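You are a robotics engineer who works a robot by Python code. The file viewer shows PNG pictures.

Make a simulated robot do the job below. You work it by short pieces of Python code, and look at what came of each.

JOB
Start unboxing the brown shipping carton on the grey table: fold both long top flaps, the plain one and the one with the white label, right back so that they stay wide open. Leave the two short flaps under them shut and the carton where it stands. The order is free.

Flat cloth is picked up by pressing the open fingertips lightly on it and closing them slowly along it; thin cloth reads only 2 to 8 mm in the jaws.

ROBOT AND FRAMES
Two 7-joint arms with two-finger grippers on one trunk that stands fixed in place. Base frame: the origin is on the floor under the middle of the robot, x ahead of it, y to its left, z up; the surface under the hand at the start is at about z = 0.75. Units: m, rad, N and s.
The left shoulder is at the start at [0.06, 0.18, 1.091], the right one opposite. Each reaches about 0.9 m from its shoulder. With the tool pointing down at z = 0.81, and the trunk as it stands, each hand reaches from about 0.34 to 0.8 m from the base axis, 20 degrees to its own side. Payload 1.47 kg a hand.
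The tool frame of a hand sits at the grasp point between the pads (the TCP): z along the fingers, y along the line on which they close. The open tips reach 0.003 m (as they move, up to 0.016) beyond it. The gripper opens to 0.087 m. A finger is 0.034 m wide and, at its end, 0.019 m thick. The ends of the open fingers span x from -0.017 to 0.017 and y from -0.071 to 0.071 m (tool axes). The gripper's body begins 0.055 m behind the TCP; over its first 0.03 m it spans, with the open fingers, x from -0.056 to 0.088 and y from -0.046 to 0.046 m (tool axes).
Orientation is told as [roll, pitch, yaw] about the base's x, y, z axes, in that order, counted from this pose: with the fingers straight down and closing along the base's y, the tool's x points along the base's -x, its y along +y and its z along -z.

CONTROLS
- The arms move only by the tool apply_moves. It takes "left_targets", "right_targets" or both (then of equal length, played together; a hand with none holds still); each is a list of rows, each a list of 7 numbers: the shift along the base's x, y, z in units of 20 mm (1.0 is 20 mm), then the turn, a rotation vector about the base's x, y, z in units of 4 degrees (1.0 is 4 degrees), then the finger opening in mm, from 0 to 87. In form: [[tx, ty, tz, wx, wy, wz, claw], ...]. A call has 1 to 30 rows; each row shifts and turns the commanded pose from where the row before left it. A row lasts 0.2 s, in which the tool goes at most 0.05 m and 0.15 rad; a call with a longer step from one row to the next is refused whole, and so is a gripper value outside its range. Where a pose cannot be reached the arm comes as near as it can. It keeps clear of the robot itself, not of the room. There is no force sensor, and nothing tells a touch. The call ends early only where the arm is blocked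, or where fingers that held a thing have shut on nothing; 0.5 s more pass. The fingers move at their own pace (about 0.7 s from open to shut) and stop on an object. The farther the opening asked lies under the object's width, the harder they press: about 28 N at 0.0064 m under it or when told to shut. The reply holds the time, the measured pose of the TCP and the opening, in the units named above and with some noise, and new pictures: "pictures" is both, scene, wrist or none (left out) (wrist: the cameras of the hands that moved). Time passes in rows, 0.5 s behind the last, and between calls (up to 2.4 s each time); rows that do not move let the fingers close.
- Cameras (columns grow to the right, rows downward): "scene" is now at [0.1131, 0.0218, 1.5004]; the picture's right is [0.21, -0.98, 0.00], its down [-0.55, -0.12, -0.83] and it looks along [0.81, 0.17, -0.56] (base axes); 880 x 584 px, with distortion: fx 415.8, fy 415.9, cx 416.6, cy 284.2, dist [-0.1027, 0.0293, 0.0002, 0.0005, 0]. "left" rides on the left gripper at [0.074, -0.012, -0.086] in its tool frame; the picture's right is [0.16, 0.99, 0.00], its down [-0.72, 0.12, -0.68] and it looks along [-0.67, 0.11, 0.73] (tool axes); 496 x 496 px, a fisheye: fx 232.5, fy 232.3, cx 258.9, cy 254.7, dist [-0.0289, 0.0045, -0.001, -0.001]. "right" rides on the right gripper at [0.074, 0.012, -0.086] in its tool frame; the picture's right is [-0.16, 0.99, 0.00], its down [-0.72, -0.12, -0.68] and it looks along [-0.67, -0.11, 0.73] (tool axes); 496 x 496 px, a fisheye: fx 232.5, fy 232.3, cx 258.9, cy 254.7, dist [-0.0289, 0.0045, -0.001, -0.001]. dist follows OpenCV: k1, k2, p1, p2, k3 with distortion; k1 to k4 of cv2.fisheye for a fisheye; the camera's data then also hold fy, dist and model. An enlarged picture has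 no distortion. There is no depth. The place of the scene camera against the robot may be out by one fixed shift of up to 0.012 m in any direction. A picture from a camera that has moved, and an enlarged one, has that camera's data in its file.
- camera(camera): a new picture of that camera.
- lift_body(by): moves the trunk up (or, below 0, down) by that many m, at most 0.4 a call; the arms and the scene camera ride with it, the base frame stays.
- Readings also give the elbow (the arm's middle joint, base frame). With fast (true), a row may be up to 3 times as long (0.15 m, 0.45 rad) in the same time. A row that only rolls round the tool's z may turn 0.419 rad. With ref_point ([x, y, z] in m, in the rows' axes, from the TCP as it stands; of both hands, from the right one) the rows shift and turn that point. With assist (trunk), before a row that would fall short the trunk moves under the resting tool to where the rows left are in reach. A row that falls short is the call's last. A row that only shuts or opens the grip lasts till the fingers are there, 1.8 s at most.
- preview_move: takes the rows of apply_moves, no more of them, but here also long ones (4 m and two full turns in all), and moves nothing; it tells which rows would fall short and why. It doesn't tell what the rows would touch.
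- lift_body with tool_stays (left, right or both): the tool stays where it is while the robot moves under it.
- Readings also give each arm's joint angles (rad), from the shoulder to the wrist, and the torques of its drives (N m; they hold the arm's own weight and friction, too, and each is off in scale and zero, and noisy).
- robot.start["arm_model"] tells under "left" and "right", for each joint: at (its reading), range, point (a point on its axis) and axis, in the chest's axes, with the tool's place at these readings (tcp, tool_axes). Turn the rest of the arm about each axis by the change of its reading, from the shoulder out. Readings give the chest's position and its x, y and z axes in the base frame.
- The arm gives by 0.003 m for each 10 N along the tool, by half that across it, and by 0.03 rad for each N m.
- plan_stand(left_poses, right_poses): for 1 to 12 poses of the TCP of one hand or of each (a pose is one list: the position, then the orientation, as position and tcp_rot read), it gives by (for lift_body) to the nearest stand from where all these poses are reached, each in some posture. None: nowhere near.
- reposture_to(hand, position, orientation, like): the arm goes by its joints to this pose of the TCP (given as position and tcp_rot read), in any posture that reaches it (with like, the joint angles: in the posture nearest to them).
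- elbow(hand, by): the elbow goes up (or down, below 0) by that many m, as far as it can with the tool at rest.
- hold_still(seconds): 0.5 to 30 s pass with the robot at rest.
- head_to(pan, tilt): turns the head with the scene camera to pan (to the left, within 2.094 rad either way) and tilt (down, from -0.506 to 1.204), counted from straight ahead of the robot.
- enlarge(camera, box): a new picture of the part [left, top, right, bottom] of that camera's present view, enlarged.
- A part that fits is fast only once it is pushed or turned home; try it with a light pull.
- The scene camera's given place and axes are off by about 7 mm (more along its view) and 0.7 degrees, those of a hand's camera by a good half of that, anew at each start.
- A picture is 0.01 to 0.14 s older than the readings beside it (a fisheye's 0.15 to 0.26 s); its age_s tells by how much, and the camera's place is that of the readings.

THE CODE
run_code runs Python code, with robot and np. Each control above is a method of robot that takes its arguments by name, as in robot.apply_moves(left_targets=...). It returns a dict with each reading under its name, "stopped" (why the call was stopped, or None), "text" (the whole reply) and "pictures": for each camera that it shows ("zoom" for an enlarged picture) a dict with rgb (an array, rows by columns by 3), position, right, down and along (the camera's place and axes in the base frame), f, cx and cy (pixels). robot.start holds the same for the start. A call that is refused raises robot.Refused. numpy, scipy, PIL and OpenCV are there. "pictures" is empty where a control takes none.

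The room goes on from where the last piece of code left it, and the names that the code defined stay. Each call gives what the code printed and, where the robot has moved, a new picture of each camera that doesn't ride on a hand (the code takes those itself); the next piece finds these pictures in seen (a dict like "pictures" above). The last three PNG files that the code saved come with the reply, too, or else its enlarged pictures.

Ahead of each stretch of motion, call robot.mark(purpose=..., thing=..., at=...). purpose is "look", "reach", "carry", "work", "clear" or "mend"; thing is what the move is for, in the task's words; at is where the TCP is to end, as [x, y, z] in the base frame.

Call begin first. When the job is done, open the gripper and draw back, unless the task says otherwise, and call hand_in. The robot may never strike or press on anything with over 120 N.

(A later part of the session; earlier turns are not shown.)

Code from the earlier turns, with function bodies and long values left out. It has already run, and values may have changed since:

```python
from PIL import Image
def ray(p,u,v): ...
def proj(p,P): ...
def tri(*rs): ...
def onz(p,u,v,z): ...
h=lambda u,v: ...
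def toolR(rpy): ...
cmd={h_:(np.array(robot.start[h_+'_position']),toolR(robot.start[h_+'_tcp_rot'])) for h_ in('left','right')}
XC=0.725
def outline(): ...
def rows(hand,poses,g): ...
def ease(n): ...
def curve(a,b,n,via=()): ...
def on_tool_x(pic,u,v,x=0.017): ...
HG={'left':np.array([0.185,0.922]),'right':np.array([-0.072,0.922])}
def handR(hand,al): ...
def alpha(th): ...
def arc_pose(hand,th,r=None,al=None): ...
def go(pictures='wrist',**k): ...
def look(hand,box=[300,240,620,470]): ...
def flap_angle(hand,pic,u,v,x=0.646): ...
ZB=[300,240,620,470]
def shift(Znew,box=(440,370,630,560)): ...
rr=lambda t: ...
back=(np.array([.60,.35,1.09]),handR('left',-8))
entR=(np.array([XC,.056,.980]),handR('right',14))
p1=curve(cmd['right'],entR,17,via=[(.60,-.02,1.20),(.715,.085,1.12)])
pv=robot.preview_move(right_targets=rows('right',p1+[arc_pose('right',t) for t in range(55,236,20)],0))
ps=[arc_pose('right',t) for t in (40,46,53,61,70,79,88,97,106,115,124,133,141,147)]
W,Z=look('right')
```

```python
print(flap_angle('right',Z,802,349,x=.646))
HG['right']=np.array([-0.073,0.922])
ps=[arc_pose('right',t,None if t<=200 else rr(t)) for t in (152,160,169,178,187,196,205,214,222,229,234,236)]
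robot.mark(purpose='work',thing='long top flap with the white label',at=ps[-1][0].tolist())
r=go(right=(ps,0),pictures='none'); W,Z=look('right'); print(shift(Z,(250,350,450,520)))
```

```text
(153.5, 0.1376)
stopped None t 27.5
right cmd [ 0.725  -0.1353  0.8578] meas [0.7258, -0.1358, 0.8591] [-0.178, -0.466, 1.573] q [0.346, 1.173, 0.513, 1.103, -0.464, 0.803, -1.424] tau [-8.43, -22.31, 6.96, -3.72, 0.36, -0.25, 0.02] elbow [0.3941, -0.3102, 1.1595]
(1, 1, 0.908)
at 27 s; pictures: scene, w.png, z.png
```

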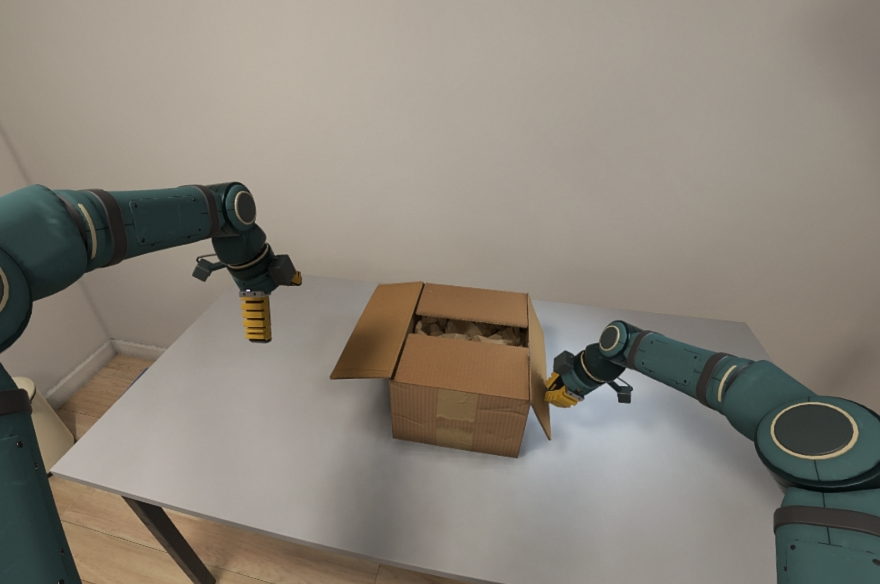

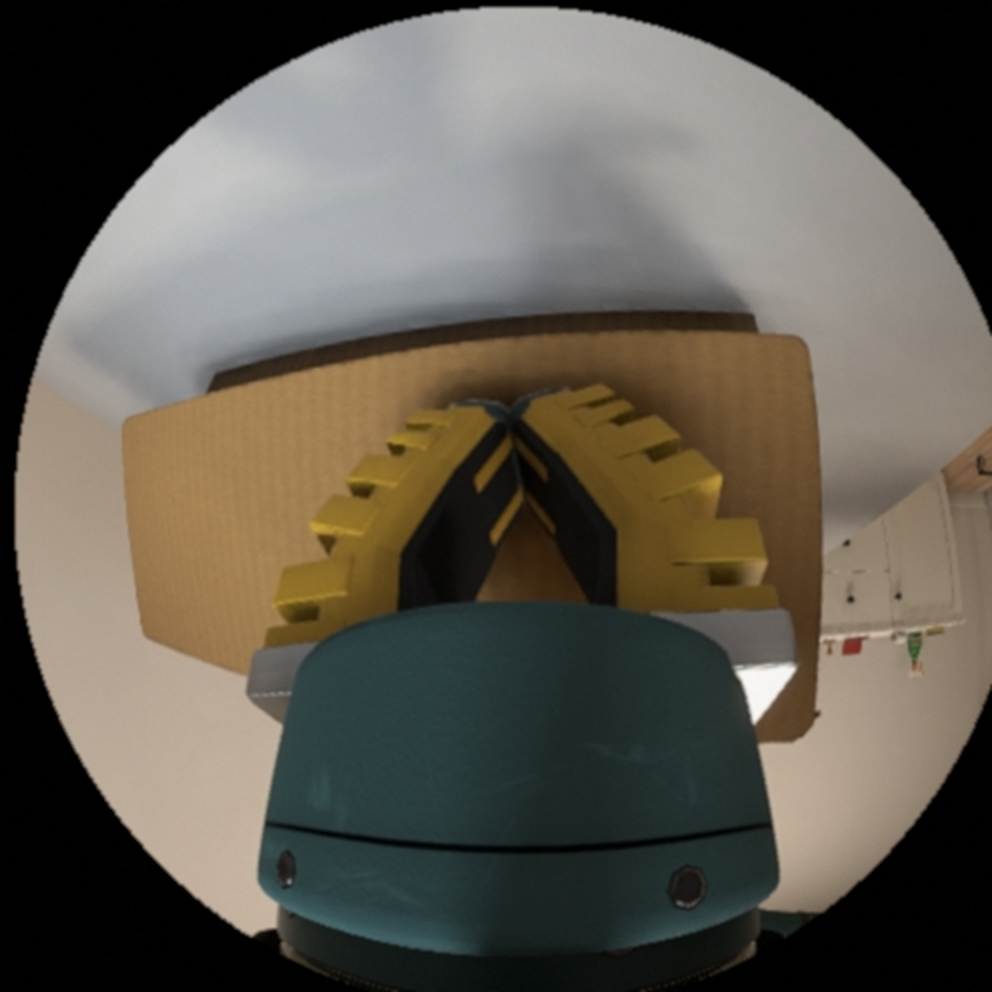

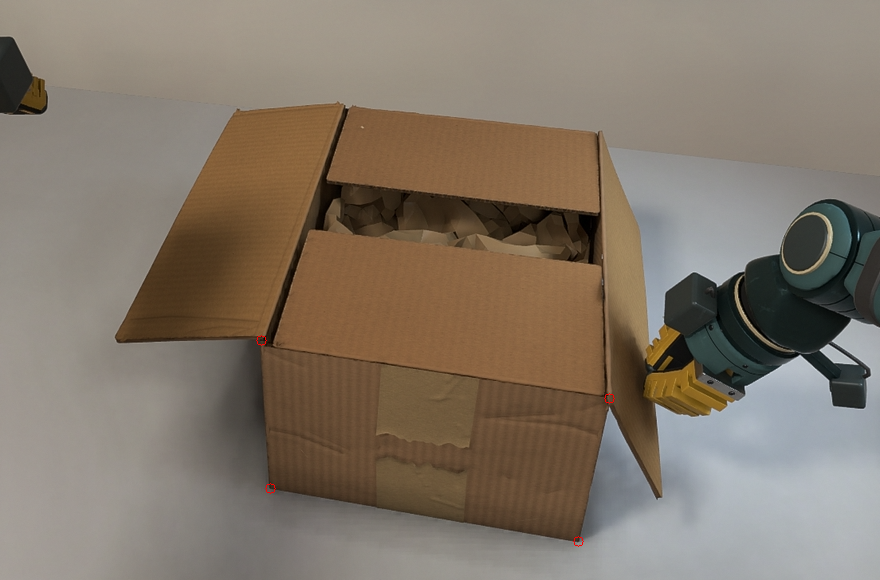

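```python
print(flap_angle('right',Z,660,497,x=.646))
ps=[arc_pose('right',t,rr(t)) for t in (232,223,212,200,187)]
for q,al in [((.722,-.180,.946),-14),((.715,-.189,.974),-13),((.699,-.200,1.005),-12),((.674,-.212,1.036),-11),((.643,-.224,1.063),-10),((.614,-.234,1.082),-9),((.60,-.238,1.09),-8)]:
    ps.append((np.array(q),handR('right',al)))
robot.mark(purpose='clear',thing='long top flap with the white label',at=ps[-1][0].tolist())
r=go(right=(ps,[0]*7+[25,55,87,87,87]),pictures='none'); W,Z=look('right'); print(shift(Z,(250,350,450,520)),r['left_width'],r['right_width'])
```

```text
(243.2, 0.1314)
stopped None t 30.3
right cmd [ 0.6   -0.238  1.09 ] meas [0.6002, -0.2378, 1.09] [-0.175, -0.142, 1.564] q [0.372, 0.469, 0.471, 1.578, -0.499, 1.019, -1.307] tau [-6.15, -17.77, 5.91, -6.72, 0.21, -0.15, -0.09] elbow [0.2476, -0.3394, 1.3631]
(0, 0, 0.909) 0.0869 0.0873
at 30 s; pictures: scene, w.png, z.png
```

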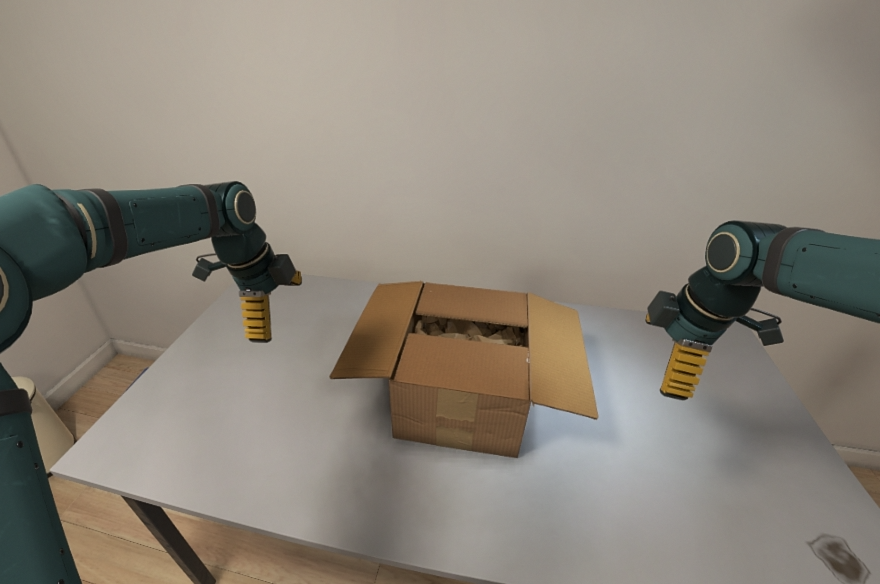

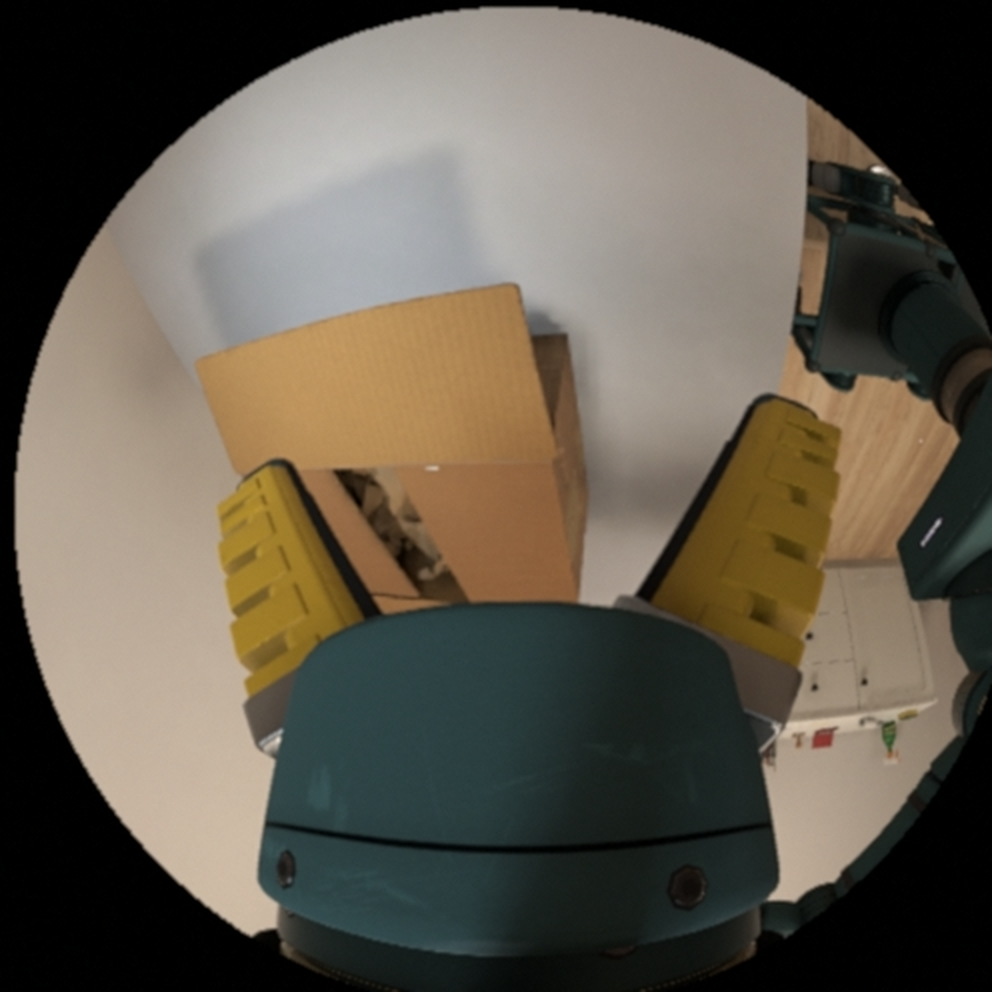

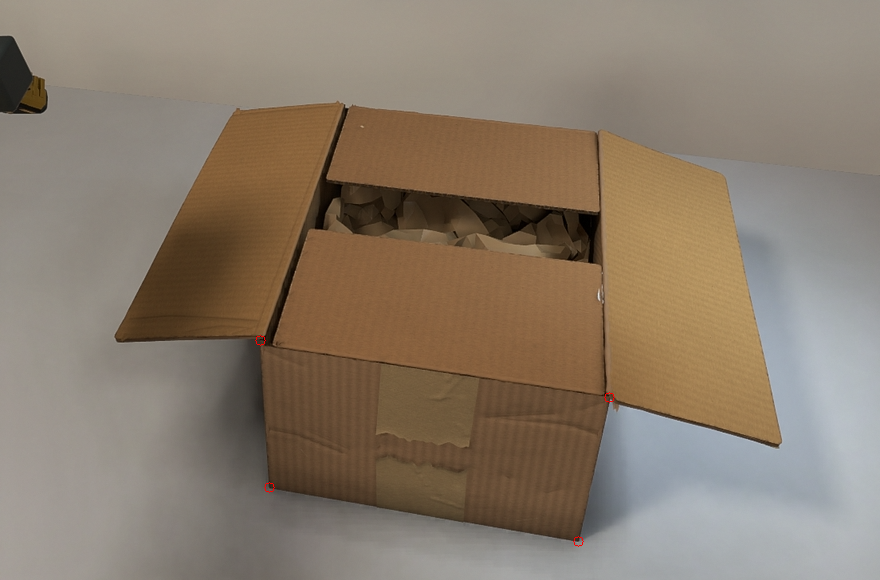

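```python
print(flap_angle('left',Z,115,339,x=.640),flap_angle('right',Z,780,445,x=.646))
robot.hold_still(seconds=4)
Z2=robot.enlarge(camera='scene',box=ZB)['pictures']['zoom']; Image.fromarray(Z2['rgb']).save('z.png')
```

```text
(194.4, 0.1289) (195.4, 0.1343)
at 34 s; pictures: scene, z.png
```

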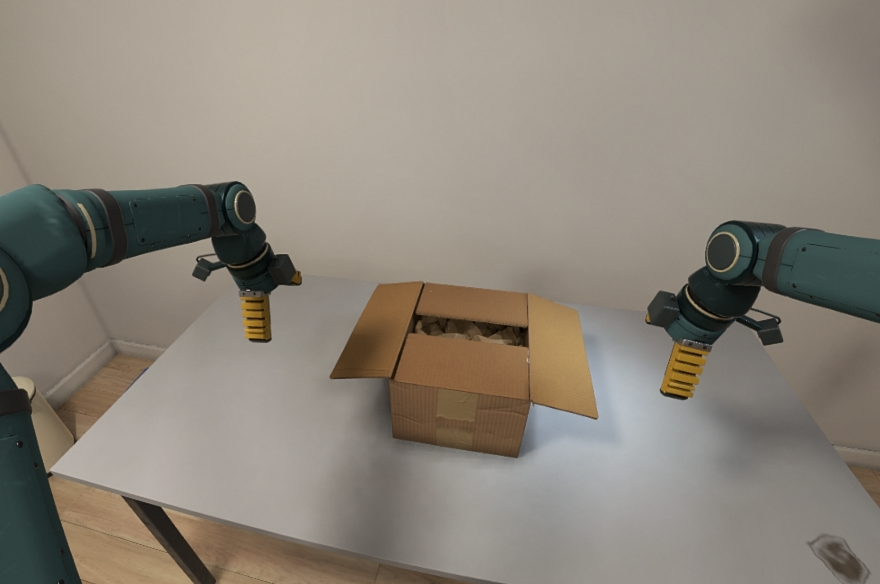

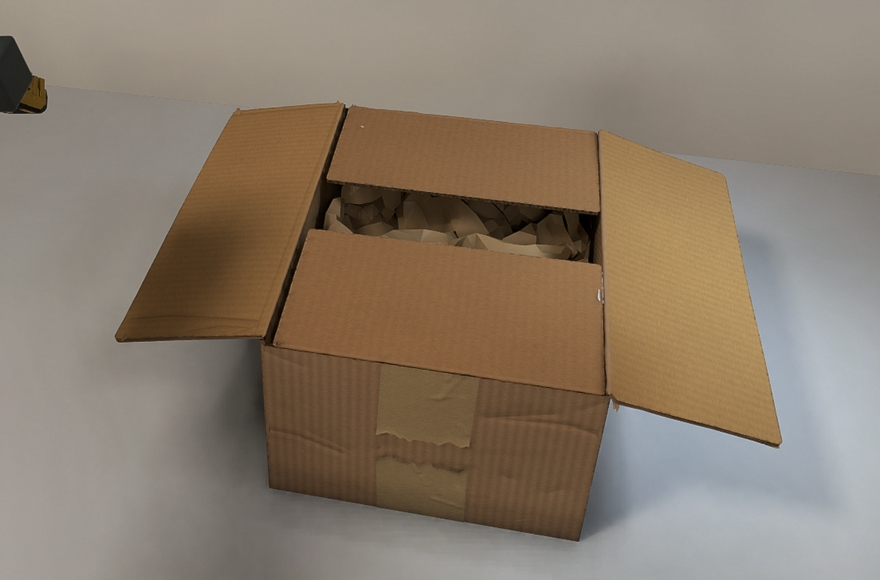

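Request:
hand_in()

```text
Handed in.
```

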